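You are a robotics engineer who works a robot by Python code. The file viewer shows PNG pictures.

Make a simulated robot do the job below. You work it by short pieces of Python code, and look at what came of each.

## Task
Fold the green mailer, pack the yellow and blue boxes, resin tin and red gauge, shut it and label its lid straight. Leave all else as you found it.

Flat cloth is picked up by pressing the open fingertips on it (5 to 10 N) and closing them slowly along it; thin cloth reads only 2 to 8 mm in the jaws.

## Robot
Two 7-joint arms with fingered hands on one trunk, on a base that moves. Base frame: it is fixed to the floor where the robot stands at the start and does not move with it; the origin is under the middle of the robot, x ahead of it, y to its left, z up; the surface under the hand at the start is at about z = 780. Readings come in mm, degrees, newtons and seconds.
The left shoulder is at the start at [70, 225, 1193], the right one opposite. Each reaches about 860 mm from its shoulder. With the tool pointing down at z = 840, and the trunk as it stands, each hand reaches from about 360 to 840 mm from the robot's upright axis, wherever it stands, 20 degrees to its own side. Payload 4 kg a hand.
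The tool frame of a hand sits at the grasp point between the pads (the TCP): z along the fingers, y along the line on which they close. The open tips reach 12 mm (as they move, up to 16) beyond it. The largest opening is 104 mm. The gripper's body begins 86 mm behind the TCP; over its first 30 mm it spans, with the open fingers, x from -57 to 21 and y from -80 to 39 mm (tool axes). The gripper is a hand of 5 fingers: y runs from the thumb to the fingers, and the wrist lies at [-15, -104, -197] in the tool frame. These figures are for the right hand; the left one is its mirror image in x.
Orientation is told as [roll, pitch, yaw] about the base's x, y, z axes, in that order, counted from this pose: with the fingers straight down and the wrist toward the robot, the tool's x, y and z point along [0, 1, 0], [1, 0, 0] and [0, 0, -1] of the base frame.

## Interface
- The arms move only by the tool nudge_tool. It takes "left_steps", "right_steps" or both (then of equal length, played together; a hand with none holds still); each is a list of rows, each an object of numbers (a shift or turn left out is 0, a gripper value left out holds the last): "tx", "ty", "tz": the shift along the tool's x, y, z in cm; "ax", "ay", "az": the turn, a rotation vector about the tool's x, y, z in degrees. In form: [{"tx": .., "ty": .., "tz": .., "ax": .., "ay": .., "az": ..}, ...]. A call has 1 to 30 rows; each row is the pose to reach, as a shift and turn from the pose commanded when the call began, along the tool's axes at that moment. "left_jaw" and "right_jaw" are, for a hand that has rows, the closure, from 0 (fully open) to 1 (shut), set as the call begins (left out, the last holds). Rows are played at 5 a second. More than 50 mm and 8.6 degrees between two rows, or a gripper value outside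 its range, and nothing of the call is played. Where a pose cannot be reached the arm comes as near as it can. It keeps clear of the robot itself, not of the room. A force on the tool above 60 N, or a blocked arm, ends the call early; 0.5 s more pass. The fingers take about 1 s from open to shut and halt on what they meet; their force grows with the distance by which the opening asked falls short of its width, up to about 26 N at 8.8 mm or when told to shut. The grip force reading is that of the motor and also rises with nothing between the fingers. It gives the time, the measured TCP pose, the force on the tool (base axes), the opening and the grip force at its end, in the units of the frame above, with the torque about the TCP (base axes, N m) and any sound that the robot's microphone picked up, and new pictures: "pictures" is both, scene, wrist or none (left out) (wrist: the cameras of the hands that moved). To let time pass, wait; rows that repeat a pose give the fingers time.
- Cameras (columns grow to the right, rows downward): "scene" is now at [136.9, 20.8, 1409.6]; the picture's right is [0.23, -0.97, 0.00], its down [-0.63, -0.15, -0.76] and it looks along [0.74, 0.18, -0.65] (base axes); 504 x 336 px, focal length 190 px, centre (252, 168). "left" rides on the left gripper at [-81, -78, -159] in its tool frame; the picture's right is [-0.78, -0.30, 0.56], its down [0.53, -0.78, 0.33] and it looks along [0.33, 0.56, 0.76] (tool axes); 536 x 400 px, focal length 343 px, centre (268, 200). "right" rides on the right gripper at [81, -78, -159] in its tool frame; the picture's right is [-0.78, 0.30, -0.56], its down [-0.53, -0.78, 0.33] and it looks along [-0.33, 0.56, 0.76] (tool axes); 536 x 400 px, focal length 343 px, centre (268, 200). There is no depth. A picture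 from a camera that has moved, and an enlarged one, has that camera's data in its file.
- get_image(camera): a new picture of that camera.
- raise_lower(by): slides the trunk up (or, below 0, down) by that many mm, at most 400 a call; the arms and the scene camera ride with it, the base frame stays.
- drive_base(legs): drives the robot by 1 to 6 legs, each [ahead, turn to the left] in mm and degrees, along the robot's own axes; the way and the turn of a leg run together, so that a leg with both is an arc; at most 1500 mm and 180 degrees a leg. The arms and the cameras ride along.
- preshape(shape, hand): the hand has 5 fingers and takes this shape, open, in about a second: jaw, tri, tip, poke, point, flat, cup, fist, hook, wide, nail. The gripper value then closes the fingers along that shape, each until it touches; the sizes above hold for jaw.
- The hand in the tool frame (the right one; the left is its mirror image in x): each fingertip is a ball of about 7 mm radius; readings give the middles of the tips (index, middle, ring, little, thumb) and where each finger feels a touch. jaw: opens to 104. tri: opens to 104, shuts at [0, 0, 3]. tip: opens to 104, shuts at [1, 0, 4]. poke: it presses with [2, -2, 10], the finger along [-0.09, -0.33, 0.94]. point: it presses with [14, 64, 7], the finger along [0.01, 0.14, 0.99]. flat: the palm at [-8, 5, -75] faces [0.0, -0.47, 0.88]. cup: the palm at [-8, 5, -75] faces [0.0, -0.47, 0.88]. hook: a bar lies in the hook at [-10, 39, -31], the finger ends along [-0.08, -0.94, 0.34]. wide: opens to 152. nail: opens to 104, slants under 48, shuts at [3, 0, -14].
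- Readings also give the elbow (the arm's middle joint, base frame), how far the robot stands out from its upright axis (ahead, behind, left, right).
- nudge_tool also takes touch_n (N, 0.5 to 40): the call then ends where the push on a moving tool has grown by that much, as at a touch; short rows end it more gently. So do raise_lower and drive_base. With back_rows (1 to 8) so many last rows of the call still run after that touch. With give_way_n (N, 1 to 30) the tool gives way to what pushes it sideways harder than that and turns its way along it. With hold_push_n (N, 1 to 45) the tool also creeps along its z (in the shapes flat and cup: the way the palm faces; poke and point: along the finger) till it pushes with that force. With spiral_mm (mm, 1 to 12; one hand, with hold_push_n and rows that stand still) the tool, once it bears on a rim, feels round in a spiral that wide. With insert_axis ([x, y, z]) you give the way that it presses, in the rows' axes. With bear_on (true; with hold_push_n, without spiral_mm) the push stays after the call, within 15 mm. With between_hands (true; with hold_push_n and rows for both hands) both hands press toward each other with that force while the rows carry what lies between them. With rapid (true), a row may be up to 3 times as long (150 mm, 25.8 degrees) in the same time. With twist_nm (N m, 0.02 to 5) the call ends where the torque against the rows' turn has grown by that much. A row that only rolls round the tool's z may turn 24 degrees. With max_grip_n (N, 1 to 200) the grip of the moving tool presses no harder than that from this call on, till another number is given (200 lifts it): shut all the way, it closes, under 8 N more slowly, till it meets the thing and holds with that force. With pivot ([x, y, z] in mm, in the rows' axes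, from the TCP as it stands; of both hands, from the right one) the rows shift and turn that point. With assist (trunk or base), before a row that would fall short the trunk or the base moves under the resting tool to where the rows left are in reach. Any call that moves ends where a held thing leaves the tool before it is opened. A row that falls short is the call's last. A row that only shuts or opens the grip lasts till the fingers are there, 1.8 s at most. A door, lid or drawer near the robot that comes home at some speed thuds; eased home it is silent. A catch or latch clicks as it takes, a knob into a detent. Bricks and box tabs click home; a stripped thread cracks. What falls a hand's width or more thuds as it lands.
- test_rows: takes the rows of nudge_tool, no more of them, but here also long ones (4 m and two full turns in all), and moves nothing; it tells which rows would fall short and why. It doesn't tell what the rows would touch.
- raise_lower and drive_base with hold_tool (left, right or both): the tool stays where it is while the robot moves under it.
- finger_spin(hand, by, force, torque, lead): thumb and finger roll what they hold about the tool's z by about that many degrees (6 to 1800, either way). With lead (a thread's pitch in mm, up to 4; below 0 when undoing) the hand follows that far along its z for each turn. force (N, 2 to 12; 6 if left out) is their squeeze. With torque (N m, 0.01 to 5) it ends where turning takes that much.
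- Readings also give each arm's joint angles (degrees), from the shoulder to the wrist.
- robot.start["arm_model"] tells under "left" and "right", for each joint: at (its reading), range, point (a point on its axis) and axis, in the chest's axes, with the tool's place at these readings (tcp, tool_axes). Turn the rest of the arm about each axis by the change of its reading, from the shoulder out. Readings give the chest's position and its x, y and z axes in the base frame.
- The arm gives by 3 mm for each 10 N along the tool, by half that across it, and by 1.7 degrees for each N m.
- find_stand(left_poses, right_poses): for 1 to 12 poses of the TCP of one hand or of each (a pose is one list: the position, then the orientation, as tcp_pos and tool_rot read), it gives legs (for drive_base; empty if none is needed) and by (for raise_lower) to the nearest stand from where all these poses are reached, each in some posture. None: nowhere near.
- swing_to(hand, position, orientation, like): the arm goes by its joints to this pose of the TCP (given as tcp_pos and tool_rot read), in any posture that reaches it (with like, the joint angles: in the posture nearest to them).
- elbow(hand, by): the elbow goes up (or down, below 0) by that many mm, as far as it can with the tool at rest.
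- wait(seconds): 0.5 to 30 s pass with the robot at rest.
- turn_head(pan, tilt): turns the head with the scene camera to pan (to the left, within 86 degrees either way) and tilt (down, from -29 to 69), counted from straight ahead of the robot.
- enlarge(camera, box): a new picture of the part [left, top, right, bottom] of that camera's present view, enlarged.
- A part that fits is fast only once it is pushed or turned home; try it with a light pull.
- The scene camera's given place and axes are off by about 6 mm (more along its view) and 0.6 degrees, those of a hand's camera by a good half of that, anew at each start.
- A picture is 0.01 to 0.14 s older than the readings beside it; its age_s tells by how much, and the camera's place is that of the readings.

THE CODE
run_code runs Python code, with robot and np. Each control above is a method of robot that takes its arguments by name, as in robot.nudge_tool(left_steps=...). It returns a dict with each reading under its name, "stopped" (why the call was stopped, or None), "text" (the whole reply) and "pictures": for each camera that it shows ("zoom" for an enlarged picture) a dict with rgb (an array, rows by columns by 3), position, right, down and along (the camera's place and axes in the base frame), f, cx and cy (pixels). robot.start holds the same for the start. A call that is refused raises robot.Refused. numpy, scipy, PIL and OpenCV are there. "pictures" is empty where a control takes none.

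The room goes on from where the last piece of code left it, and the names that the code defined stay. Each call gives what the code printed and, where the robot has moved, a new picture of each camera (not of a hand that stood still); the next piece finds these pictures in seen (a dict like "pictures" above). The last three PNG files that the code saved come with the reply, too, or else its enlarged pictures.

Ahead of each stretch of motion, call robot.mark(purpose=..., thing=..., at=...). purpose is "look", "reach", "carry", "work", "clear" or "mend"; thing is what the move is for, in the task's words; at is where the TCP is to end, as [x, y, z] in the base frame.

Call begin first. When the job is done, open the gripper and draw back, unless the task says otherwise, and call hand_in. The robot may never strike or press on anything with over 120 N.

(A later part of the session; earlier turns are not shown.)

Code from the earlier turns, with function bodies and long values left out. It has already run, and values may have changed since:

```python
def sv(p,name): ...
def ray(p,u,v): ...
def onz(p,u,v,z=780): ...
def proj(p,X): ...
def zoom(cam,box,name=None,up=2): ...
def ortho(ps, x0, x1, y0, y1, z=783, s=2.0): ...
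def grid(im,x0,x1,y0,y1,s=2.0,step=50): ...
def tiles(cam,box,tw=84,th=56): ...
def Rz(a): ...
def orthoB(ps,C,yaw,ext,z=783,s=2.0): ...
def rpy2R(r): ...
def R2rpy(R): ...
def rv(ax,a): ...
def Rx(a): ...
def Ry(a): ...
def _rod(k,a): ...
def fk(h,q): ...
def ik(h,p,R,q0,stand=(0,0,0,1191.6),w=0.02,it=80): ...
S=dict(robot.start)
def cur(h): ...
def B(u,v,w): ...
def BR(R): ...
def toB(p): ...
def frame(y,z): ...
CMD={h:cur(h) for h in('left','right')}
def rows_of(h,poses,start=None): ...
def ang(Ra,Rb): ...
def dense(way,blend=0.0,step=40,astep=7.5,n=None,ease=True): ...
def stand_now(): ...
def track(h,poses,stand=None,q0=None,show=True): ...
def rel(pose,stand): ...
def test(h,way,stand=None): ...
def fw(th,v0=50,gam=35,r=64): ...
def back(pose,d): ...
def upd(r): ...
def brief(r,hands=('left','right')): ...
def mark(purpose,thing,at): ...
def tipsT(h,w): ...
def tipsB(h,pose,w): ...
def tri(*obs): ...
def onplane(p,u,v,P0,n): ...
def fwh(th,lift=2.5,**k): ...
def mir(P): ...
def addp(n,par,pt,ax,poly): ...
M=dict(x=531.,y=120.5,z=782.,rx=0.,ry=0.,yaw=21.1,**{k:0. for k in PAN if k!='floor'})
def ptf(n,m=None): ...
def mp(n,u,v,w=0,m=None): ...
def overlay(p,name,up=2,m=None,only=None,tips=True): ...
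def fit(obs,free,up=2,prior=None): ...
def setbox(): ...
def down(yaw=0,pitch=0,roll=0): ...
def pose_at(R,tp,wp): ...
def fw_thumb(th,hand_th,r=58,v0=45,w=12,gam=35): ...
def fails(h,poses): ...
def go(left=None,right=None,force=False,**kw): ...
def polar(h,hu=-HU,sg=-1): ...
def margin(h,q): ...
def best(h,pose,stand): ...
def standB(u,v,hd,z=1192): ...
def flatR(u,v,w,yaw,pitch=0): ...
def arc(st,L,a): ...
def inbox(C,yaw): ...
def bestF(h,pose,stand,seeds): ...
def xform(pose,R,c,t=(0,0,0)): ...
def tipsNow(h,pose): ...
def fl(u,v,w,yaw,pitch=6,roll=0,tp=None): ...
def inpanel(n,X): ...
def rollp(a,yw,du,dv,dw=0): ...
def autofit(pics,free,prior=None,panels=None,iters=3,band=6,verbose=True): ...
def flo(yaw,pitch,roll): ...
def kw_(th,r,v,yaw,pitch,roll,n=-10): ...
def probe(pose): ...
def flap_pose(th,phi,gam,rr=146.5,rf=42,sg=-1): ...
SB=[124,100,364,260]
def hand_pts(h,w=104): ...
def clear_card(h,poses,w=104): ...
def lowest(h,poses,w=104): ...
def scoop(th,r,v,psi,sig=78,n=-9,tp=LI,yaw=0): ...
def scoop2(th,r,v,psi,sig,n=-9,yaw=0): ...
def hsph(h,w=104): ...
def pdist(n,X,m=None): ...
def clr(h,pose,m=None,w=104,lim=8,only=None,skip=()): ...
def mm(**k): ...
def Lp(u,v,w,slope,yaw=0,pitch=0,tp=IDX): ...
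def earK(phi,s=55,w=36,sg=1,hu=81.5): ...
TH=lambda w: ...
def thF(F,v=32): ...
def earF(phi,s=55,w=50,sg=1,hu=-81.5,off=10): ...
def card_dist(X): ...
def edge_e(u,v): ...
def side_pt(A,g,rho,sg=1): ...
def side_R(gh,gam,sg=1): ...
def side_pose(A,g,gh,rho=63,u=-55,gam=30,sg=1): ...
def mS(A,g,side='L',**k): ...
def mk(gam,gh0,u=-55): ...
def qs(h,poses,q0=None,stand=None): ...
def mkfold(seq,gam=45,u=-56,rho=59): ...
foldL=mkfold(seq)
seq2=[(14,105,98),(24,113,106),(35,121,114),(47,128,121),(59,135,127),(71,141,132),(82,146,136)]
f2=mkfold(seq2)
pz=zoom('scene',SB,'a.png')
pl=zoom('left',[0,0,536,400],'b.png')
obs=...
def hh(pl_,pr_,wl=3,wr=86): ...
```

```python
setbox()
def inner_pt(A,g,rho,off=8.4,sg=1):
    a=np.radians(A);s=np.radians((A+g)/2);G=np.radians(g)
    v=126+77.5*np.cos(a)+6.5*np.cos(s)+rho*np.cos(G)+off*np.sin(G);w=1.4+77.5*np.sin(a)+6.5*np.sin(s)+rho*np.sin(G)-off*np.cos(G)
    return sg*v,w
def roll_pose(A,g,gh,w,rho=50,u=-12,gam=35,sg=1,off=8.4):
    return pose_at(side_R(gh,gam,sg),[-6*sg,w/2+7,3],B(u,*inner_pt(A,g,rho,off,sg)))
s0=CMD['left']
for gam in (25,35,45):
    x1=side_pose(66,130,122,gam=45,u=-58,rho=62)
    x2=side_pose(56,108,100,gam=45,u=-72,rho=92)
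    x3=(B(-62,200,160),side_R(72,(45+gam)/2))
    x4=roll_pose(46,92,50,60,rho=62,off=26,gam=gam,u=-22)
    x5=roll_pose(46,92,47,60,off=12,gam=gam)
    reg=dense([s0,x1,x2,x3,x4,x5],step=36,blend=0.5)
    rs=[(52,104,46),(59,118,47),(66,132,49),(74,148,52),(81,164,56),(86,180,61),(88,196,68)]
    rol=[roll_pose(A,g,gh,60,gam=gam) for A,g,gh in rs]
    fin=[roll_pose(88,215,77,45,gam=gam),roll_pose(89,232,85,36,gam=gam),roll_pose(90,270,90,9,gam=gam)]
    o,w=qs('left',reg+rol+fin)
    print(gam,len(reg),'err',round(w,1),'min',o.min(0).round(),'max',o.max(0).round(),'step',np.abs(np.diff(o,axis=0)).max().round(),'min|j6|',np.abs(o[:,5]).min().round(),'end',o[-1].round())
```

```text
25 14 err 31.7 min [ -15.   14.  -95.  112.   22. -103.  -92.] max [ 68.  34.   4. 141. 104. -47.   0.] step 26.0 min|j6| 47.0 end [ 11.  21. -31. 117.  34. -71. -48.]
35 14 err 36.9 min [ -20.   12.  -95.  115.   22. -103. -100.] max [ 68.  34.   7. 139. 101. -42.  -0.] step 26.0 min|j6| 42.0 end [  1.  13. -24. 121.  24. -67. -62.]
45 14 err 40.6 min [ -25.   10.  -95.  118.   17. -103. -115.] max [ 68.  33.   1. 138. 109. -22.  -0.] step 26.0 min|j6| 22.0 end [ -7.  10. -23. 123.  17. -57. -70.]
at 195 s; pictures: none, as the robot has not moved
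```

```python
gam=35
x3=(B(-62,200,160),side_R(72,(45+gam)/2));x4=roll_pose(46,92,50,60,rho=62,off=26,gam=gam,u=-22);x5=roll_pose(46,92,47,60,off=12,gam=gam)
reg=dense([s0,x1,x2,x3,x4,x5],step=36,blend=0.5);rol=[roll_pose(A,g,gh,60,gam=gam) for A,g,gh in rs]
track('left',reg+rol,show=1);print(fails('left',reg+rol))
for p in reg: print(toB(p[0]).round(0),tipsB('left',p,60)[[0,4]].round(0).tolist())
```

```text
0 [  68.   14.  -95.  121.   34. -103.   -7.] 0.0 0.0 elb [ 371.  285. -121.] wr [ 292.  -16. -118.]
1 [ 68.  20. -94. 128.  30. -99.  -5.] 0.0 0.0 elb [ 362.  321. -122.] wr [ 285.   20. -112.]
2 [ 67.  26. -93. 134.  27. -94.  -2.] 0.0 0.0 elb [ 349.  354. -122.] wr [ 277.   52. -105.]
3 [ 65.  32. -92. 139.  24. -90.  -0.] 0.0 0.0 elb [ 333.  383. -121.] wr [268.  80. -98.]
4 [ 51.  34. -76. 139.  22. -89. -10.] 16.7 3.0 elb [ 295.  391. -175.] wr [278.  92. -94.]
5 [ 28.  30. -50. 139.  22. -87. -29.] 30.9 5.2 elb [ 220.  376. -253.] wr [293. 120. -93.]
6 [ 11.  26. -28. 139.  32. -80. -47.] 36.9 6.2 elb [ 144.  362. -292.] wr [ 307.  174. -105.]
7 [ -1.  26. -13. 139.  45. -70. -58.] 33.6 6.7 elb [  87.  366. -298.] wr [ 302.  225. -125.]
8 [ -9.  27.  -4. 139.  57. -62. -65.] 25.7 6.0 elb [  45.  373. -294.] wr [ 290.  261. -141.]
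9 [-15.  27.   2. 139.  64. -56. -69.] 12.1 3.1 elb [  12.  375. -289.] wr [ 276.  281. -155.]
10 [-19.  27.   5. 136.  71. -51. -74.] 0.0 0.0 elb [  -7.  374. -285.] wr [ 274.  298. -177.]
11 [-20.  27.   6. 127.  87. -48. -86.] 0.2 0.0 elb [ -10.  378. -282.] wr [ 288.  325. -212.]
12 [-18.  25.   7. 119.  99. -49. -96.] 0.1 0.0 elb [  -4.  367. -289.] wr [ 302.  340. -248.]
13 [ -17.   23.    5.  115.  101.  -50. -100.] 0.0 0.0 elb [   2.  355. -296.] wr [ 311.  335. -266.]
14 [-15.  21.   3. 116.  98. -48. -98.] 0.0 0.0 elb [   8.  347. -301.] wr [ 314.  315. -264.]
15 [-14.  21.  -1. 118.  93. -45. -94.] 0.0 0.0 elb [  15.  344. -304.] wr [ 318.  293. -257.]
16 [-12.  21.  -5. 119.  86. -43. -89.] 0.0 0.0 elb [  24.  341. -306.] wr [ 322.  272. -251.]
17 [-10.  20.  -9. 120.  76. -42. -83.] 0.0 0.0 elb [  35.  336. -309.] wr [ 326.  247. -245.]
18 [ -8.  19. -12. 120.  67. -43. -77.] 0.0 0.0 elb [  45.  327. -313.] wr [ 329.  225. -240.]
19 [ -6.  17. -15. 121.  57. -46. -72.] 0.0 0.0 elb [  53.  317. -317.] wr [ 332.  207. -235.]
20 [ -5.  16. -17. 121.  47. -51. -68.] 0.0 0.0 elb [  63.  309. -320.] wr [ 335.  191. -225.]
left hand would fall short: row 6, 7, 8, 9, 10, 11 (row 6: joint 4 at its end (1 is at the shoulder); short by 8.0 mm and 4.0 degrees; another posture of the arm reaches the last pose; with assist the robot looks for a place from which the rows are in reach)
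[-56.  97. 113.] [[-58.0, 74.0, 84.0], [-54.0, 125.0, 137.0]]
[-57. 111. 118.] [[-60.0, 84.0, 91.0], [-56.0, 142.0, 138.0]]
[-60. 121. 125.] [[-62.0, 92.0, 102.0], [-59.0, 155.0, 142.0]]
[-65. 129. 136.] [[-67.0, 97.0, 117.0], [-63.0, 164.0, 148.0]]
[-69. 136. 147.] [[-71.0, 102.0, 131.0], [-68.0, 173.0, 154.0]]
[-71. 147. 154.] [[-73.0, 111.0, 143.0], [-69.0, 184.0, 157.0]]
[-69. 161. 156.] [[-71.0, 124.0, 149.0], [-67.0, 198.0, 154.0]]
[-66. 176. 157.] [[-69.0, 139.0, 155.0], [-65.0, 213.0, 151.0]]
[-64. 191. 159.] [[-66.0, 153.0, 162.0], [-62.0, 226.0, 149.0]]
[-57. 204. 154.] [[-60.0, 168.0, 161.0], [-55.0, 238.0, 139.0]]
[-44. 216. 137.] [[-47.0, 181.0, 149.0], [-42.0, 248.0, 119.0]]
[-30. 228. 121.] [[-33.0, 194.0, 137.0], [-29.0, 258.0, 98.0]]
[-16. 232. 103.] [[-19.0, 200.0, 123.0], [-15.0, 259.0, 78.0]]
[ -9. 223.  93.] [[-12.0, 192.0, 114.0], [-8.0, 249.0, 66.0]]
at 195 s; pictures: scene
```

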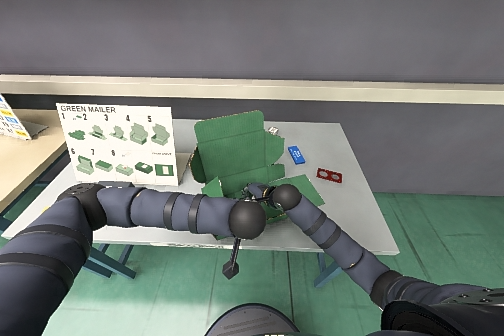

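```python
gam=28
x1=side_pose(66,130,122,gam=38,u=-55,rho=62)
x2=side_pose(56,108,98,gam=24,u=-45,rho=88)
x3=(B(-30,200,158),side_R(70,20));x4=roll_pose(46,92,50,60,rho=62,off=26,gam=gam,u=-16);x5=roll_pose(46,92,47,60,off=12,gam=gam)
reg=dense([s0,x1,x2,x3,x4,x5],step=36,blend=0.5,astep=8);rol=[roll_pose(A,g,gh,60,gam=gam) for A,g,gh in rs]
fin=[roll_pose(88,215,77,45,gam=gam),roll_pose(89,232,85,36,gam=gam),roll_pose(90,270,90,9,gam=gam)]
track('left',reg+rol+fin,show=2);print(fails('left',reg+rol))
for i,p in enumerate(reg): print(toB(p[0]).round(0),tipsB('left',p,60)[[0,4]].round(0).tolist(),hh(p,cur('right'),60),'|',clr('left',p,mS(50,100),w=60,lim=10))
for s,p in zip(rs,rol): print(s,tipsB('left',p,60)[[0,4]].round(0).tolist(),hh(p,cur('right'),60),'|',clr('left',p,mS(s[0],s[1]),w=60,lim=10))
for s,p,w in zip(((88,215),(89,232),(90,270)),fin,(45,36,9)): print(s,toB(p[0]).round(0),tipsB('left',p,w)[[0,4]].round(0).tolist(),hh(p,cur('right'),w),'|',clr('left',p,mS(s[0],s[1]),w=w,lim=10))
```

```text
0 [  68.   14.  -94.  121.   35. -104.   -7.] 0.0 0.0 elb [ 371.  284. -122.] wr [ 298.  -18. -115.]
2 [ 66.  26. -87. 129.  37. -94.  -4.] 0.0 0.0 elb [ 349.  351. -124.] wr [309.  45. -92.]
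4 [ 63.  37. -78. 132.  44. -81.  -4.] 0.0 0.0 elb [ 316.  410. -120.] wr [329. 103. -71.]
6 [ 58.  51. -71. 134.  52. -63.  -7.] 0.0 0.0 elb [ 263.  469. -113.] wr [342. 171. -69.]
8 [ 51.  66. -67. 133.  65. -37. -19.] 0.1 0.0 elb [190. 520. -88.] wr [344. 250. -94.]
10 [ 42.  76. -69. 127. 105. -12. -64.] 0.1 0.0 elb [142. 540. -69.] wr [ 338.  314. -151.]
12 [  -3.   64.  -29.  116.  153.  -22. -126.] 0.0 0.0 elb [  80.  518. -153.] wr [ 328.  351. -238.]
14 [   0.   58.  -32.  114.  152.  -21. -127.] 0.0 0.0 elb [  88.  499. -184.] wr [ 335.  326. -257.]
16 [  14.   58.  -47.  117.  145.  -11. -120.] 0.1 0.0 elb [ 127.  497. -179.] wr [ 342.  282. -243.]
18 [  42.   58.  -80.  118.  141.    5. -111.] 0.3 0.0 elb [ 202.  493. -142.] wr [ 350.  235. -231.]
20 [  71.   51. -112.  119.  158.   20. -118.] 0.0 0.0 elb [279. 468. -80.] wr [ 356.  199. -215.]
22 [  90.   38. -134.  118.  160.   29. -110.] 6.0 6.3 elb [340. 415. -15.] wr [ 360.  175. -212.]
23 [  87.   39. -134.  117.  160.   29. -114.] 8.9 9.2 elb [335. 421. -27.] wr [ 356.  183. -226.]
None
[-55.  96. 113.] [[-58.0, 73.0, 83.0], [-54.0, 124.0, 137.0]] P1-cam -29 | 
[-55. 110. 117.] [[-58.0, 83.0, 91.0], [-54.0, 141.0, 138.0]] P-cam -22 | 
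[-54. 120. 123.] [[-57.0, 91.0, 100.0], [-52.0, 153.0, 140.0]] R2-cam -4 | iL:T 3(-52,286)
[-51. 127. 131.] [[-55.0, 95.0, 111.0], [-50.0, 162.0, 144.0]] R2-cam 11 | iL:T -6(-49,289)
[-48. 134. 139.] [[-53.0, 100.0, 123.0], [-47.0, 170.0, 148.0]] M2-cam 26 | iL:T -1(-47,291)
[-46. 141. 147.] [[-50.0, 105.0, 135.0], [-45.0, 177.0, 151.0]] I2-cam 38 | iL:T 8(-44,294)
[-42. 153. 151.] [[-47.0, 117.0, 144.0], [-41.0, 190.0, 151.0]] I2-cam 54 | 
[-38. 169. 153.] [[-43.0, 131.0, 151.0], [-37.0, 205.0, 148.0]] I2-cam 73 | 
[-34. 184. 156.] [[-39.0, 147.0, 159.0], [-33.0, 220.0, 146.0]] I2-cam 94 | 
[-30. 199. 155.] [[-34.0, 163.0, 163.0], [-29.0, 233.0, 141.0]] I1-cam 115 | 
[-24. 213. 141.] [[-28.0, 177.0, 153.0], [-23.0, 245.0, 122.0]] I1-cam 134 | iL:I 8(-28,295)
[-18. 226. 123.] [[-22.0, 192.0, 139.0], [-17.0, 256.0, 100.0]] I1-cam 153 | 
[-11. 232. 103.] [[-15.0, 200.0, 123.0], [-10.0, 259.0, 78.0]] I1-cam 167 | 
[ -8. 223.  92.] [[-12.0, 192.0, 114.0], [-7.0, 249.0, 66.0]] I1-cam 164 | 
(52, 104, 46) [[-12.0, 171.0, 119.0], [-7.0, 227.0, 71.0]] I1-cam 144 | iL:I 0(-11,261)
(59, 118, 47) [[-12.0, 150.0, 122.0], [-7.0, 207.0, 75.0]] I1-cam 124 | iL:I 0(-12,260)
(66, 132, 49) [[-12.0, 129.0, 121.0], [-7.0, 188.0, 76.0]] I2-cam 105 | iL:I 1(-12,260)
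(74, 148, 52) [[-12.0, 107.0, 116.0], [-7.0, 168.0, 73.0]] I2-cam 86 | iL:I 1(-12,260)
(81, 164, 56) [[-12.0, 89.0, 105.0], [-7.0, 152.0, 67.0]] I2-cam 74 | oL:T 7(-7,195) sL:T 9(-7,187) iL:I 1(-11,260)
(86, 180, 61) [[-12.0, 77.0, 92.0], [-7.0, 143.0, 59.0]] I2-cam 68 | oL:T 5(-7,185) iL:I 1(-12,259)
(88, 196, 68) [[-12.0, 73.0, 77.0], [-7.0, 143.0, 53.0]] I2-cam 65 | oL:T 7(-7,179) iL:I 1(-12,259)
(88, 215) [ -8. 107.  59.] [[-12.0, 77.0, 60.0], [-7.0, 136.0, 50.0]] I2-cam 59 | eFL:T 6(-112,207) oL:T -1(-7,176) sL:T2 8(-18,184) iL:I 1(-12,259)
(89, 232) [ -8. 109.  50.] [[-12.0, 84.0, 47.0], [-7.0, 134.0, 46.0]] P-cam 60 | eFL:T 4(-108,206) oL:T -1(-7,171) sL:T2 7(-22,184) iL:I 1(-11,259)
(90, 270) [ -8. 123.  34.] [[-12.0, 111.0, 29.0], [-7.0, 134.0, 33.0]] P-cam 75 | eFL:T 3(-94,203) eKL:R 1(96,202) oL:T -0(-7,158) sL:L1 3(19,221) iL:I 0(-11,258)
at 195 s; pictures: scene
```

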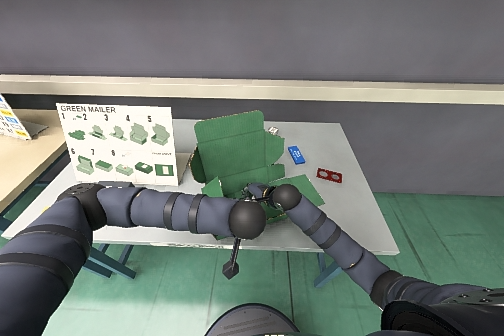

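```python
def mkroll(g2,u2,g3,u3,g5,u5,gE,h0=47):
    x1=side_pose(66,130,122,gam=(45+g2)/2,u=-54,rho=62)
    x2=side_pose(56,108,98,gam=g2,u=u2,rho=88)
    x3=(B(u3,200,156),side_R(72,g3));x4=roll_pose(46,92,h0+4,60,rho=62,off=26,gam=g5,u=u5);x5=roll_pose(46,92,h0,60,off=12,gam=g5,u=u5)
    reg=dense([s0,x1,x2,x3,x4,x5],step=36,blend=0.5,astep=8)
    gs=np.interp([g for _,g,_ in rs],[104,150,196],[g5,g5,(g5+gE)/2])
    rol=[roll_pose(A,g,max(gh,h0),60,gam=gm,u=u5) for (A,g,gh),gm in zip(rs,gs)]
    fin=[roll_pose(88,215,77,45,gam=(g5+3*gE)/4,u=u5),roll_pose(89,232,85,36,gam=gE,u=u5),roll_pose(90,270,90,9,gam=gE,u=u5)]
    return reg,rol,fin
for a in [(32,-35,38,0,48,5,32),(35,-30,42,10,50,10,32),(35,-30,42,10,45,10,32,55),(30,-35,30,-10,35,0,30,58),(33,-30,40,15,55,15,35),(30,-35,35,0,42,5,30,60)]:
    reg,rol,fin=mkroll(*a);o,w=qs('left',reg+rol+fin)
    print(a,len(reg),'err',round(w,1),'min',o.min(0).round(),'max',o.max(0).round(),'step',np.abs(np.diff(o,axis=0)).max().round(),'min|j6|',np.abs(o[:,5]).min().round(),'end',o[-1].round())
```

```text
(32, -35, 38, 0, 48, 5, 32) 13 err 0.2 min [ -15.   14.  -94.  116.  -21. -103.   -7.] max [ 68.  71. -19. 137.  39.  16.  24.] step 25.0 min|j6| 1.0 end [ 58.  45. -92. 117.  23. -42.   3.]
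(35, -30, 42, 10, 50, 10, 32) 13 err 0.2 min [ -16.   14. -100.  115.  -33. -103.   -7.] max [ 68.  70. -16. 137.  36.  17.  32.] step 25.0 min|j6| 0.0 end [  64.   44. -100.  117.   21.  -39.    9.]
(35, -30, 42, 10, 45, 10, 32, 55) 12 err 0.2 min [  -7.   14.  -99.  117.  -21. -103.   -7.] max [ 68.  71. -27. 137.  35.   7.  29.] step 25.0 min|j6| 1.0 end [ 64.  44. -99. 117.  22. -39.   9.]
(30, -35, 30, -10, 35, 0, 30, 58) 12 err 0.1 min [  16.   14.  -94.  117.   33. -104.  -29.] max [ 68.  76. -48. 136.  50.   9.  -4.] step 16.0 min|j6| 2.0 end [ 27.  38. -54. 117.  33. -55. -28.]
(33, -30, 40, 15, 55, 15, 35) 14 err 0.2 min [ -18.   14.  -94.  115.  -30. -103.   -7.] max [ 68.  70. -14. 136.  39.  16.  24.] step 25.0 min|j6| 2.0 end [ 55.  45. -90. 117.  20. -42.   2.]
(30, -35, 35, 0, 42, 5, 30, 60) 12 err 0.1 min [   3.   14.  -94.  117.    4. -104.   -8.] max [ 68.  74. -39. 136.  42.   1.   9.] step 24.0 min|j6| 1.0 end [ 51.  44. -83. 117.  30. -44.  -6.]
at 195 s; pictures: none, as the robot has not moved
```

```python
st=stand_now()
def fkW(h,q,stand=None):
    stand=stand or stand_now();pp,RR,pts,_=fk(h,np.array(q,float));Rb=Rz(stand[2]);return Rb@pp+np.array([stand[0],stand[1],stand[3]]),Rb@RR
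gam=28
x1=side_pose(66,130,122,gam=38,u=-55,rho=62);x2=side_pose(56,108,102,gam=24,u=-45,rho=92);x2b=(B(-36,165,165),side_R(88,20))
out=dense([s0,x1,x2,x2b],step=36,blend=0.5,astep=8)
o,w=qs('left',out);qa=o[-1];print(len(out),qa.round(),w,fails('left',out))
x4=(B(-18,228,140),side_R(56,gam))
qb,e,ea,pts=ik('left',x4[0],x4[1],[0,35,-15,125,70,-50,-70],st);print(qb.round(),e,pts[3].round())
for t in np.linspace(0,1,7):
    p=fkW('left',qa+(qb-qa)*t);print(round(t,2),tipsB('left',p,60)[[0,4]].round(0).tolist(),clr('left',p,mS(50,100),w=60,lim=20))
x5=roll_pose(46,92,50,60,off=12,gam=gam)
o,w=qs('left',dense([x4,x5])+[roll_pose(A,g,max(gh,50),60,gam=gam) for A,g,gh in rs]+[roll_pose(88,215,77,45,gam=gam),roll_pose(89,232,85,36,gam=gam),roll_pose(90,270,90,9,gam=gam)],q0=qb);print(o.round()[::2],w)
```

```text
8 [ 57.  56. -66. 133.  61. -57. -12.] 0.02888643842592058 None
[-12.  41.   1. 125.  93. -46. -75.] 0.008005982376433789 [  38.  441. -248.]
0.0 [[-41.0, 128.0, 161.0], [-35.0, 202.0, 162.0]] 
0.17 [[-54.0, 110.0, 166.0], [-42.0, 182.0, 158.0]] iL:T 16(-42,299)
0.33 [[-60.0, 101.0, 172.0], [-44.0, 172.0, 156.0]] iL:T 7(-44,299)
0.5 [[-57.0, 104.0, 177.0], [-41.0, 172.0, 153.0]] iL:T 4(-40,296)
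0.67 [[-47.0, 119.0, 177.0], [-33.0, 185.0, 146.0]] iL:T 13(-32,287)
0.83 [[-34.0, 149.0, 171.0], [-24.0, 213.0, 135.0]] 
1.0 [[-22.0, 194.0, 156.0], [-17.0, 258.0, 118.0]] 
[[-13.  37.  -0. 120.  98. -46. -83.]
 [-11.  33.  -4. 116.  99. -45. -88.]
 [ -7.  31. -11. 117.  90. -41. -82.]
 [ -2.  29. -19. 118.  72. -40. -69.]
 [  3.  26. -24. 119.  52. -49. -56.]
 [ 10.  22. -31. 120.  35. -66. -48.]] 0.0681284610167361
at 195 s; pictures: scene
```

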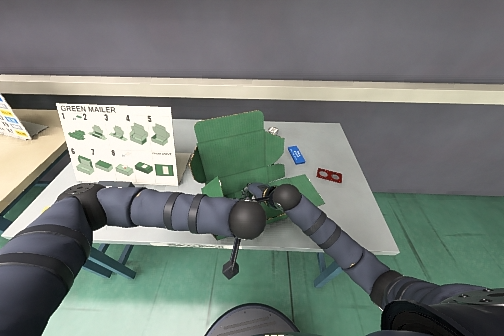

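```python
x2b=(B(-32,180,170),side_R(86,18))
out=dense([s0,x1,x2,x2b],step=36,blend=0.5,astep=8)
mark('clear','green mailer left inner wall',out[-1][0])
r=go(left=out,lj=0.42)
pz=zoom('scene',SB,'a.png');pl=zoom('left',[0,0,536,400],'b.png');pr=zoom('right',[0,0,536,400],'c.png')
```

```text
t 197.5 stopped: None
   left_force: [0.3, 0.3, -0.3]
   left_wrist_torque: [0.0, 0.04, -0.01]
   left_grip_width: 60.1
   left_grasp_force: 0.0
   left_fingertips: [[-5.9, 36.3, 4.2], [11.4, 37.0, 3.2], [27.6, 37.6, -0.4], [43.1, 40.6, -11.5], [-0.5, -38.3, 3.0]]
   left_joint angles: [55.7, 58.7, -64.1, 131.4, 68.3, -54.5, -17.3]
   left joints allow a turn about the tool's z of: [240.0, -50.0]
   left tcpB [-31.2 177.8 168.6] cmd err [ 0.8 -2.2 -1.4] 0.3
at 198 s; pictures: scene, left, a.png, b.png, c.png
```

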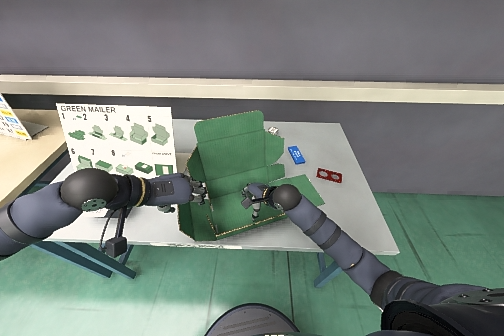

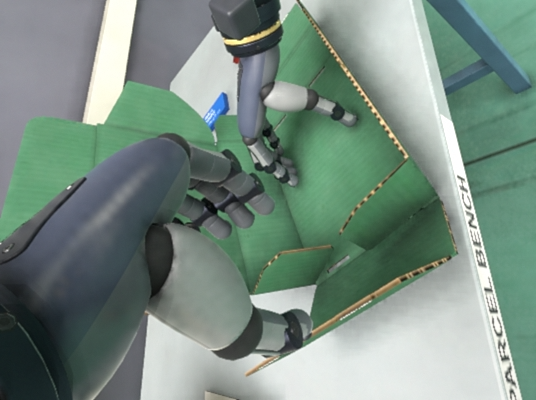

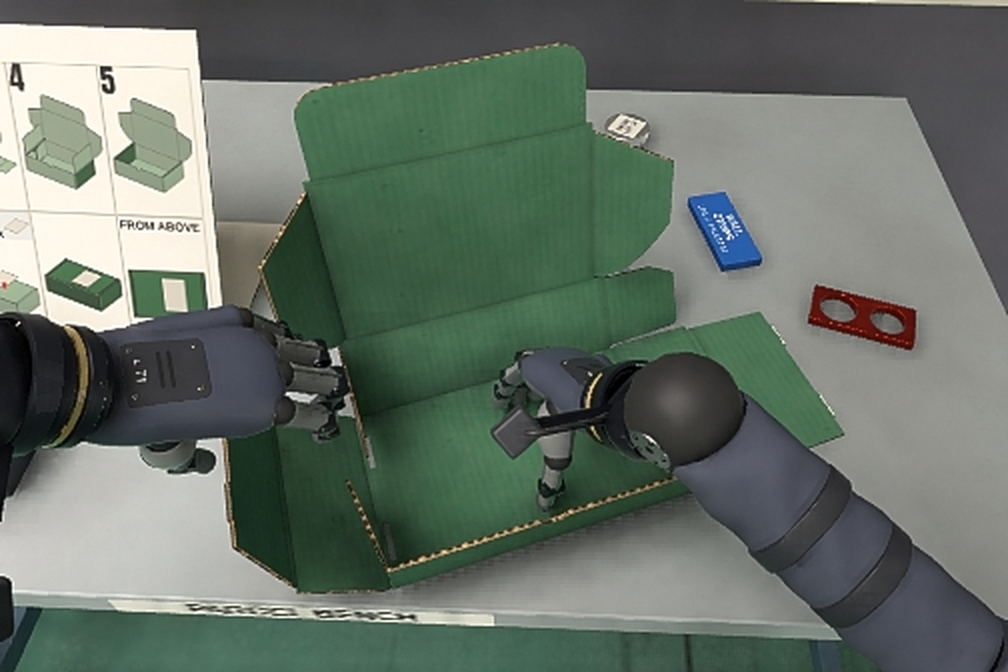

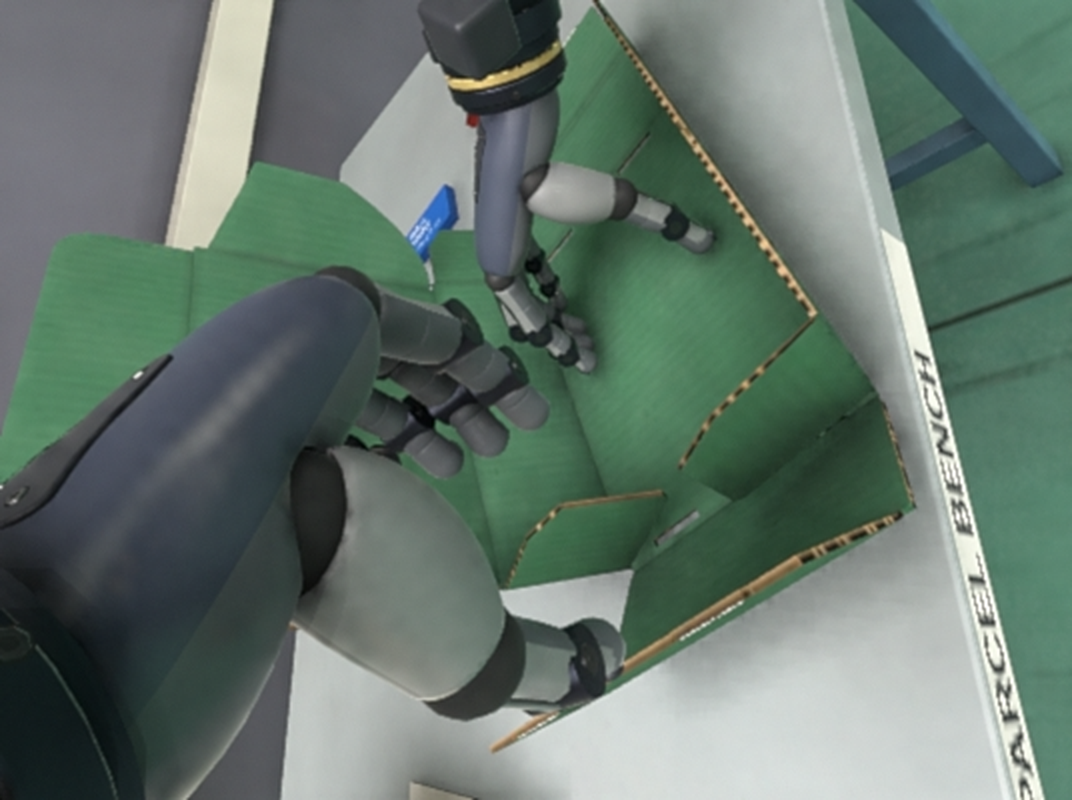

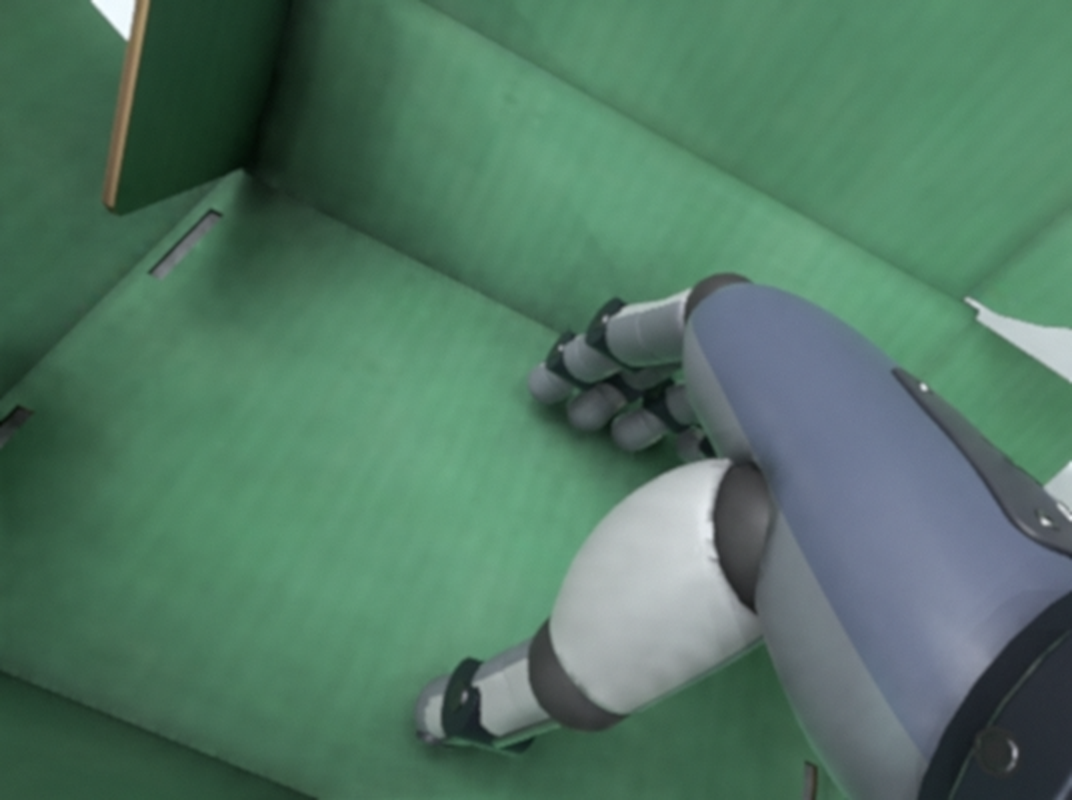

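```python
M.update(oL=35,sL=20,iL=20,dL=50)
obs=[(pz,'lid',(318,115.5,0),305,183),(pz,'lid',(318,-115.5,0),591,124),(pz,'dL',(287.5,183,0),260,267),(pz,'K',(158.5,-115.5,0),597,277),(pz,'iR',(-76,-285,0),845,435),(pz,'iR',(76,-285,0),762,312),
(pz,'iL',(-76,285,0),234,546),(pz,'oL',(-83,203.5,0),298,591),(pz,'oL',(-83,126,0),390,588),(pz,'F',(-158.5,123.5,0),391,570),(pz,'eFL',(-140,200,0),349,481),
(pl,'oL',(-83,203.5,0),912,506),(pl,'oL',(-83,126,0),880,396),(pl,'F',(-158.5,123.5,0),816,315),(pl,'iL',(76,285,0),492,751),(pl,'iL',(-76,285,0),800,559),(pl,'eFL',(-140,200,0),681,467),(pl,'eKL',(140,200,0),560,507),(pl,'eKL',(87,199,0),663,494),(pl,'F',(-158.5,-123.5,0),597,4),(pr,'eKL',(87,199,0),113,208)]
fit(obs,['x','y','yaw','K','lid','dL','oL','sL','iL','F','eKL','eFL'],prior={'sL':0.05,'iL':0.05})
overlay(pz,'a.png');overlay(pl,'b.png')
for n,p in(('eKL',(152.5,175)),('eKL',(140,200)),('eKL',(156.5,123.5)),('eFL',(-152.5,175)),('eFL',(-140,200)),('iL',(76,285)),('dL',(227,183)),('dL',(197,167)),('dL',(175,149))): print(n,p,toB(mp(n,*p)).round(1))
```

```text
{'x': 535.8, 'y': 149.1, 'yaw': 33.5, 'K': 63.5, 'lid': 16.4, 'dL': 48.3, 'oL': 38.0, 'sL': 10.0, 'iL': 28.2, 'F': 75.8, 'eKL': 93.9, 'eFL': 79.8} res mm [1.2 2.1 0.4 1.4 1.7 0.6 4.  3.5 4.5 0.6 2.  2.5 3.5 2.5 3.6 2.  2.4 1.2 0.9 7.7 1.6]
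eKL (152.5, 175) [ 69.  119.1  86.8]
eKL (140, 200) [ 41.1 117.5  86.7]
eKL (156.5, 123.5) [116.8 122.2  67.5]
eFL (-152.5, 175) [-47.9 132.5  81.6]
eFL (-140, 200) [-21.  136.8  75.5]
iL (76, 285) [ 78.4 208.4 125.7]
dL (227, 183) [ 80.3 159.4 145.5]
dL (197, 167) [ 86.7 148.7 113.9]
dL (175, 149) [ 96.  136.7  89.9]
at 198 s; pictures: a.png, b.png
```

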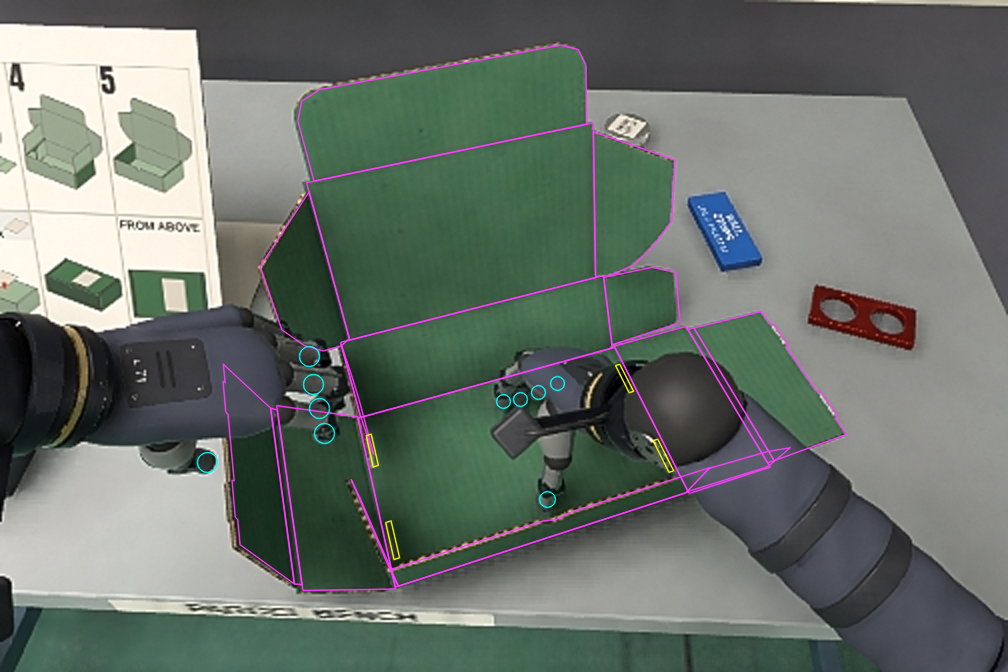

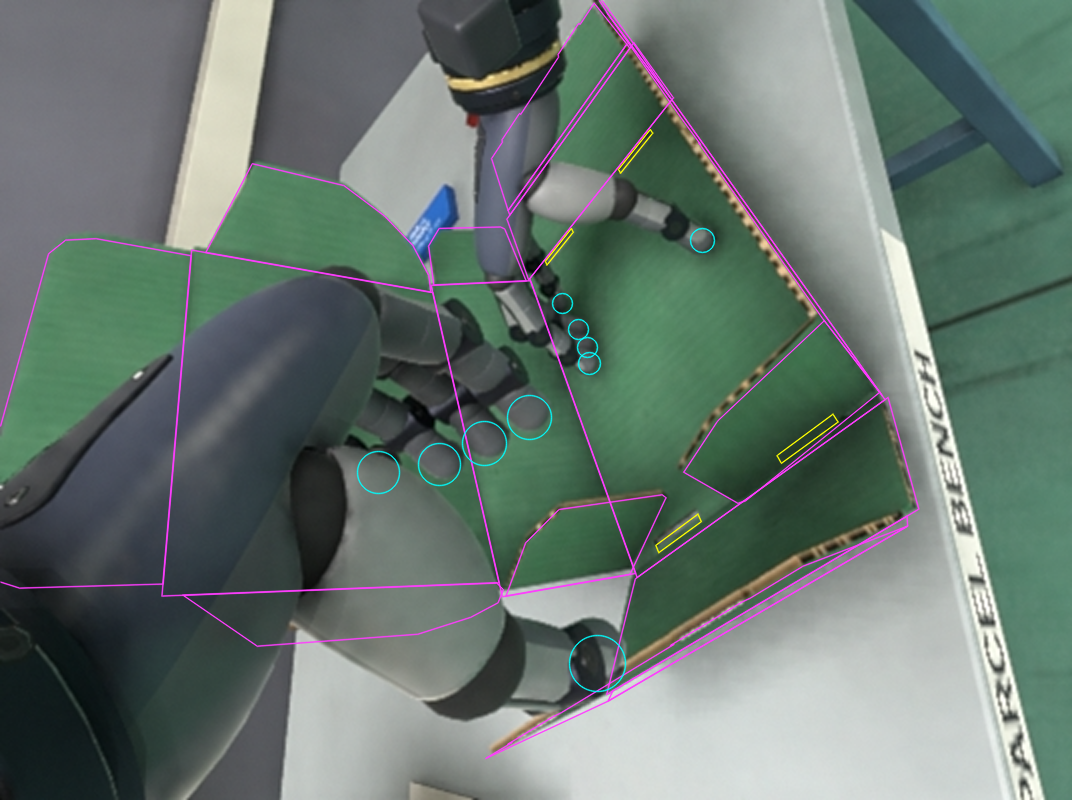

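```python
setbox();gam=28
qa=np.array(S['left_joint angles'])
x4=(B(-14,268,128),side_R(54,gam))
qb,e,ea,pts=ik('left',x4[0],x4[1],[-10,41,0,120,93,-46,-75],st);print(qb.round(),e,pts[3].round())
for t in np.linspace(0,1,7):
    p=fkW('left',qa+(qb-qa)*t);print(round(t,2),tipsB('left',p,60)[[0,4]].round(0).tolist(),clr('left',p,w=60,lim=25),clear_card('left',[p]))
x5=roll_pose(38,76,46,60,off=14,gam=gam)
rs=[(44,88,46),(51,102,46),(58,116,47),(66,131,49),(74,146,52),(81,160,56),(86,173,60)]
rol=[roll_pose(A,g,gh,60,gam=gam) for A,g,gh in rs]
dn=dense([x4,x5],step=25,ease=False)
for p in dn: print(tipsB('left',p,60)[[0,4]].round(0).tolist(),clr('left',p,w=60,lim=15))
o,w=qs('left',dn+rol,q0=qb);print(o.round()[::2],w)
print(R2rpy(x4[1]))
```

```text
[-15.  41.   7. 119. 105. -50. -87.] 0.055307051766672485 [  23.  444. -243.]
0.0 [[-38.0, 140.0, 164.0], [-33.0, 214.0, 162.0]]  [261]
0.17 [[-48.0, 124.0, 168.0], [-36.0, 197.0, 158.0]] iL:T 24(-36,313) [259]
0.33 [[-52.0, 118.0, 172.0], [-36.0, 188.0, 154.0]]  [255]
0.5 [[-47.0, 124.0, 175.0], [-31.0, 191.0, 148.0]] iL:T 19(-30,302) [247]
0.67 [[-37.0, 145.0, 172.0], [-23.0, 210.0, 139.0]] iL:T 3(-22,297) [234]
0.83 [[-26.0, 182.0, 162.0], [-15.0, 244.0, 124.0]]  [223]
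1.0 [[-18.0, 235.0, 145.0], [-13.0, 297.0, 105.0]] iL:I 23(-17,310) [227]
[[-16.0, 229.0, 130.0], [-11.0, 289.0, 87.0]] iL:I 11(-15,293)
[[-14.0, 222.0, 115.0], [-9.0, 280.0, 69.0]] iL:I 7(-13,277)
[[-12.0, 216.0, 100.0], [-7.0, 272.0, 51.0]] iL:I 5(-11,261)
[[ -15.   38.    5.  116.  107.  -50.  -92.]
 [ -14.   31.    3.  108.  112.  -53. -101.]
 [ -11.   31.   -2.  113.  105.  -47.  -94.]
 [  -6.   31.  -11.  116.   93.  -41.  -84.]
 [  -0.   30.  -20.  118.   73.  -40.  -68.]] 0.025591370952884728
[ 28.  -36.  -56.5]
at 198 s; pictures: none, as the robot has not moved
```

```python
x4=(B(-14,268,152),side_R(56,gam))
qb,e,ea,pts=ik('left',x4[0],x4[1],qb,st)
mark('reach','green mailer left inner wall',x5[0])
r=robot.swing_to(hand='left',position=[float(x) for x in x4[0]],orientation=[float(x) for x in R2rpy(x4[1])],like=[float(x) for x in qb]);upd(r);CMD['left']=x4
print(r['stopped'],S['left_joint angles'],toB(cur('left')[0]),ang(cur('left')[1],x4[1]))
dn=dense([x4,x5],step=28,ease=False)
r=go(left=dn)
pz=zoom('scene',SB,'a.png');pl=zoom('left',[0,0,536,400],'b.png');overlay(pl,'c.png')
```

```text
None [-14.1, 44.1, 7.7, 122.8, 102.3, -49.6, -79.7] [-14.5 268.8 152.6] 0.19924214854682268
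t 201.7 stopped: None
   left_force: [-0.8, 0.5, -1.0]
   left_wrist_torque: [0.01, 0.01, -0.02]
   left_grip_width: 60.1
   left_grasp_force: 0.1
   left_fingertips: [[-5.9, 36.3, 4.2], [11.4, 37.0, 3.2], [27.6, 37.6, -0.4], [43.1, 40.6, -11.5], [-0.5, -38.3, 3.0]]
   left_joint angles: [-13.5, 30.0, 4.0, 107.9, 111.3, -54.5, -101.6]
   left joints allow a turn about the tool's z of: [250.0, -50.0]
   left tcpB [ -7.9 246.4  79.7] cmd err [ 0.2 -0.3  1.8] 0.6
at 202 s; pictures: scene, left, a.png, b.png, c.png
```

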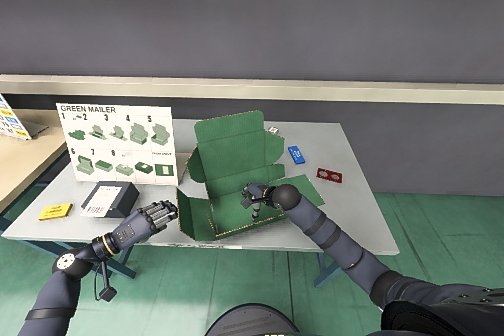

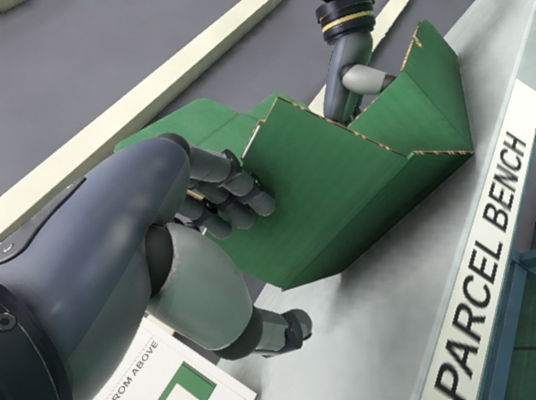

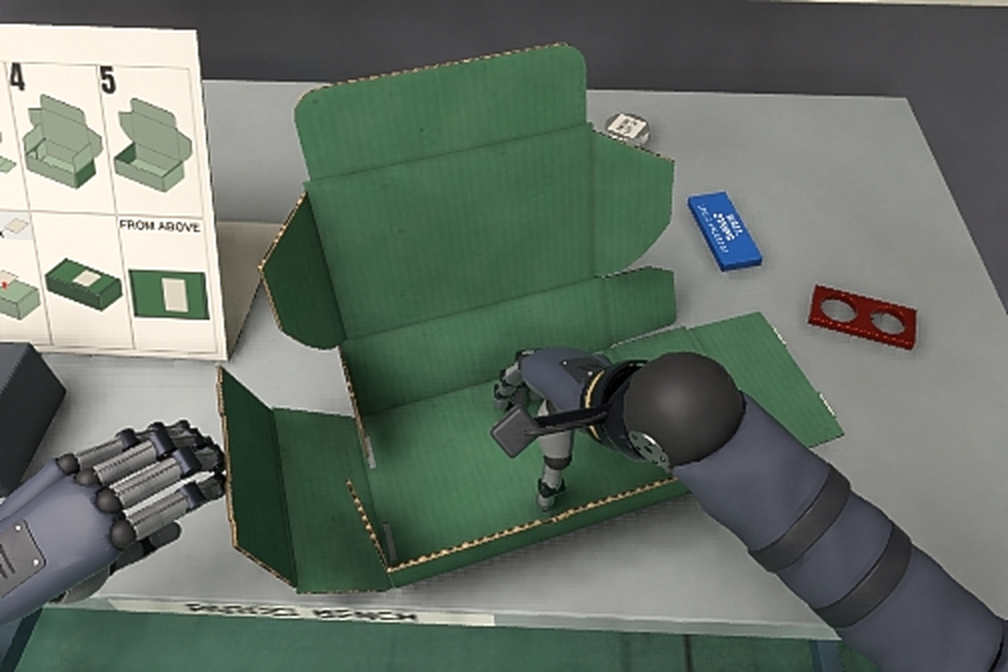

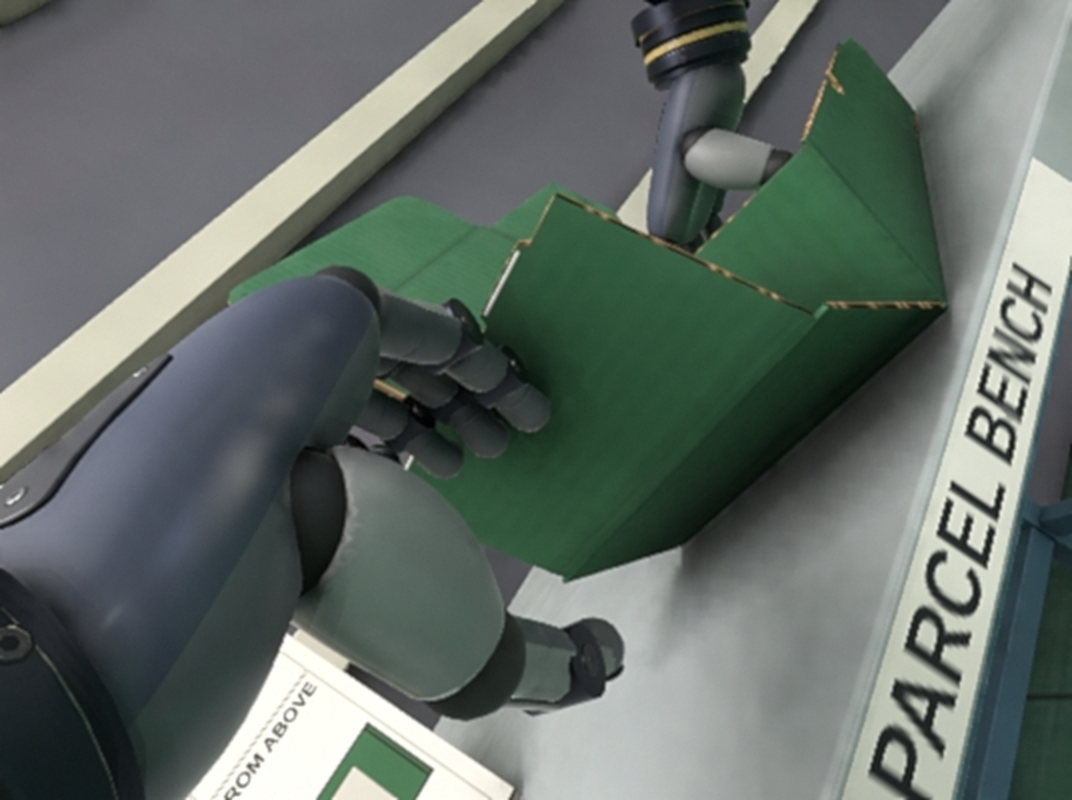

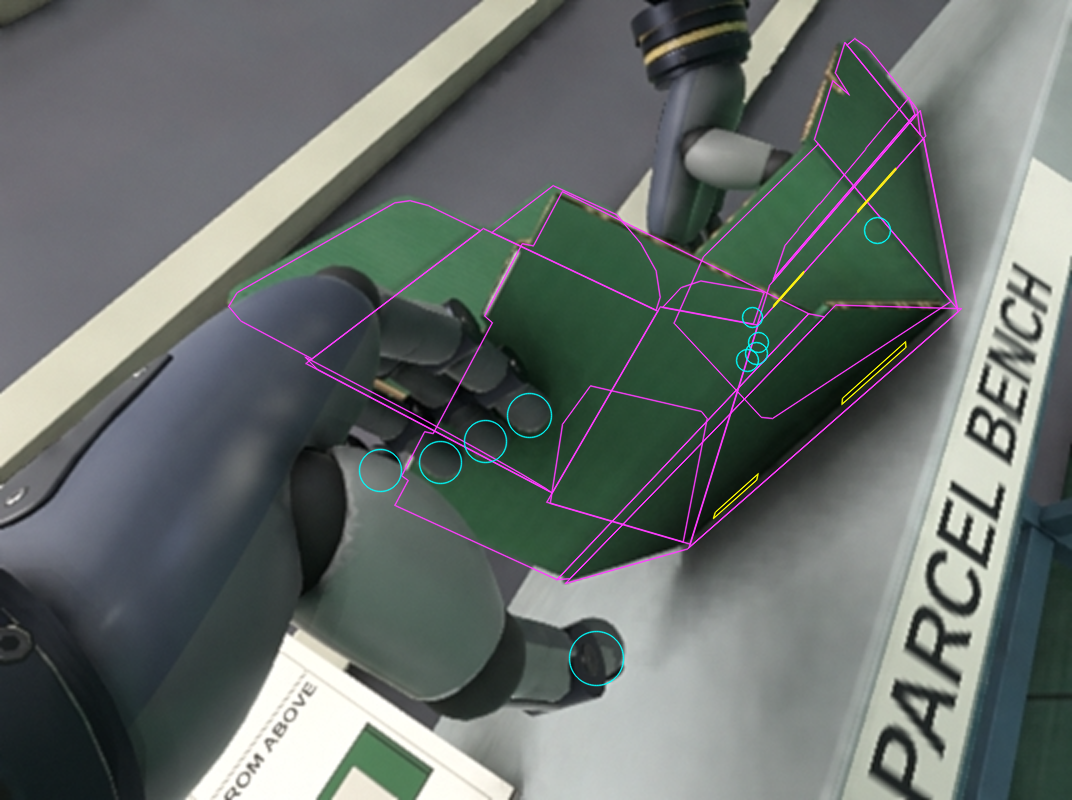

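```python
mark('work','green mailer left inner wall',rol[-1][0])
r=go(left=rol)
print(tipsNow('left',cur('left')).round(0))
pz=zoom('scene',SB,'a.png');pl=zoom('left',[0,0,536,400],'b.png');pr=zoom('right',[0,0,536,400],'c.png')
```

```text
t 203.5 stopped: None
   left_force: [-0.6, 1.5, 3.9]
   left_wrist_torque: [-0.13, -0.09, 0.0]
   left_grip_width: 59.8
   left_grasp_force: 0.1
   left_fingertips: [[-5.9, 36.3, 4.2], [11.4, 37.0, 3.2], [27.6, 37.6, -0.4], [43.1, 40.6, -11.5], [-0.5, -38.3, 3.0]]
   left_touch: [[-9.3, 40.1, 11.6], -, -, -, -]
   left_joint angles: [0.7, 26.9, -20.8, 118.5, 65.1, -43.7, -64.1]
   left joints allow a turn about the tool's z of: [260.0, -50.0]
   left tcpB [ -8.5 114.4  87.2] cmd err [-0.4  0.9  2.8] 0.6
[[-12.  80. 100.]
 [  3.  84. 108.]
 [ 15.  89. 118.]
 [ 24.  95. 134.]
 [ -7. 146.  65.]]
at 204 s; pictures: scene, left, a.png, b.png, c.png
```

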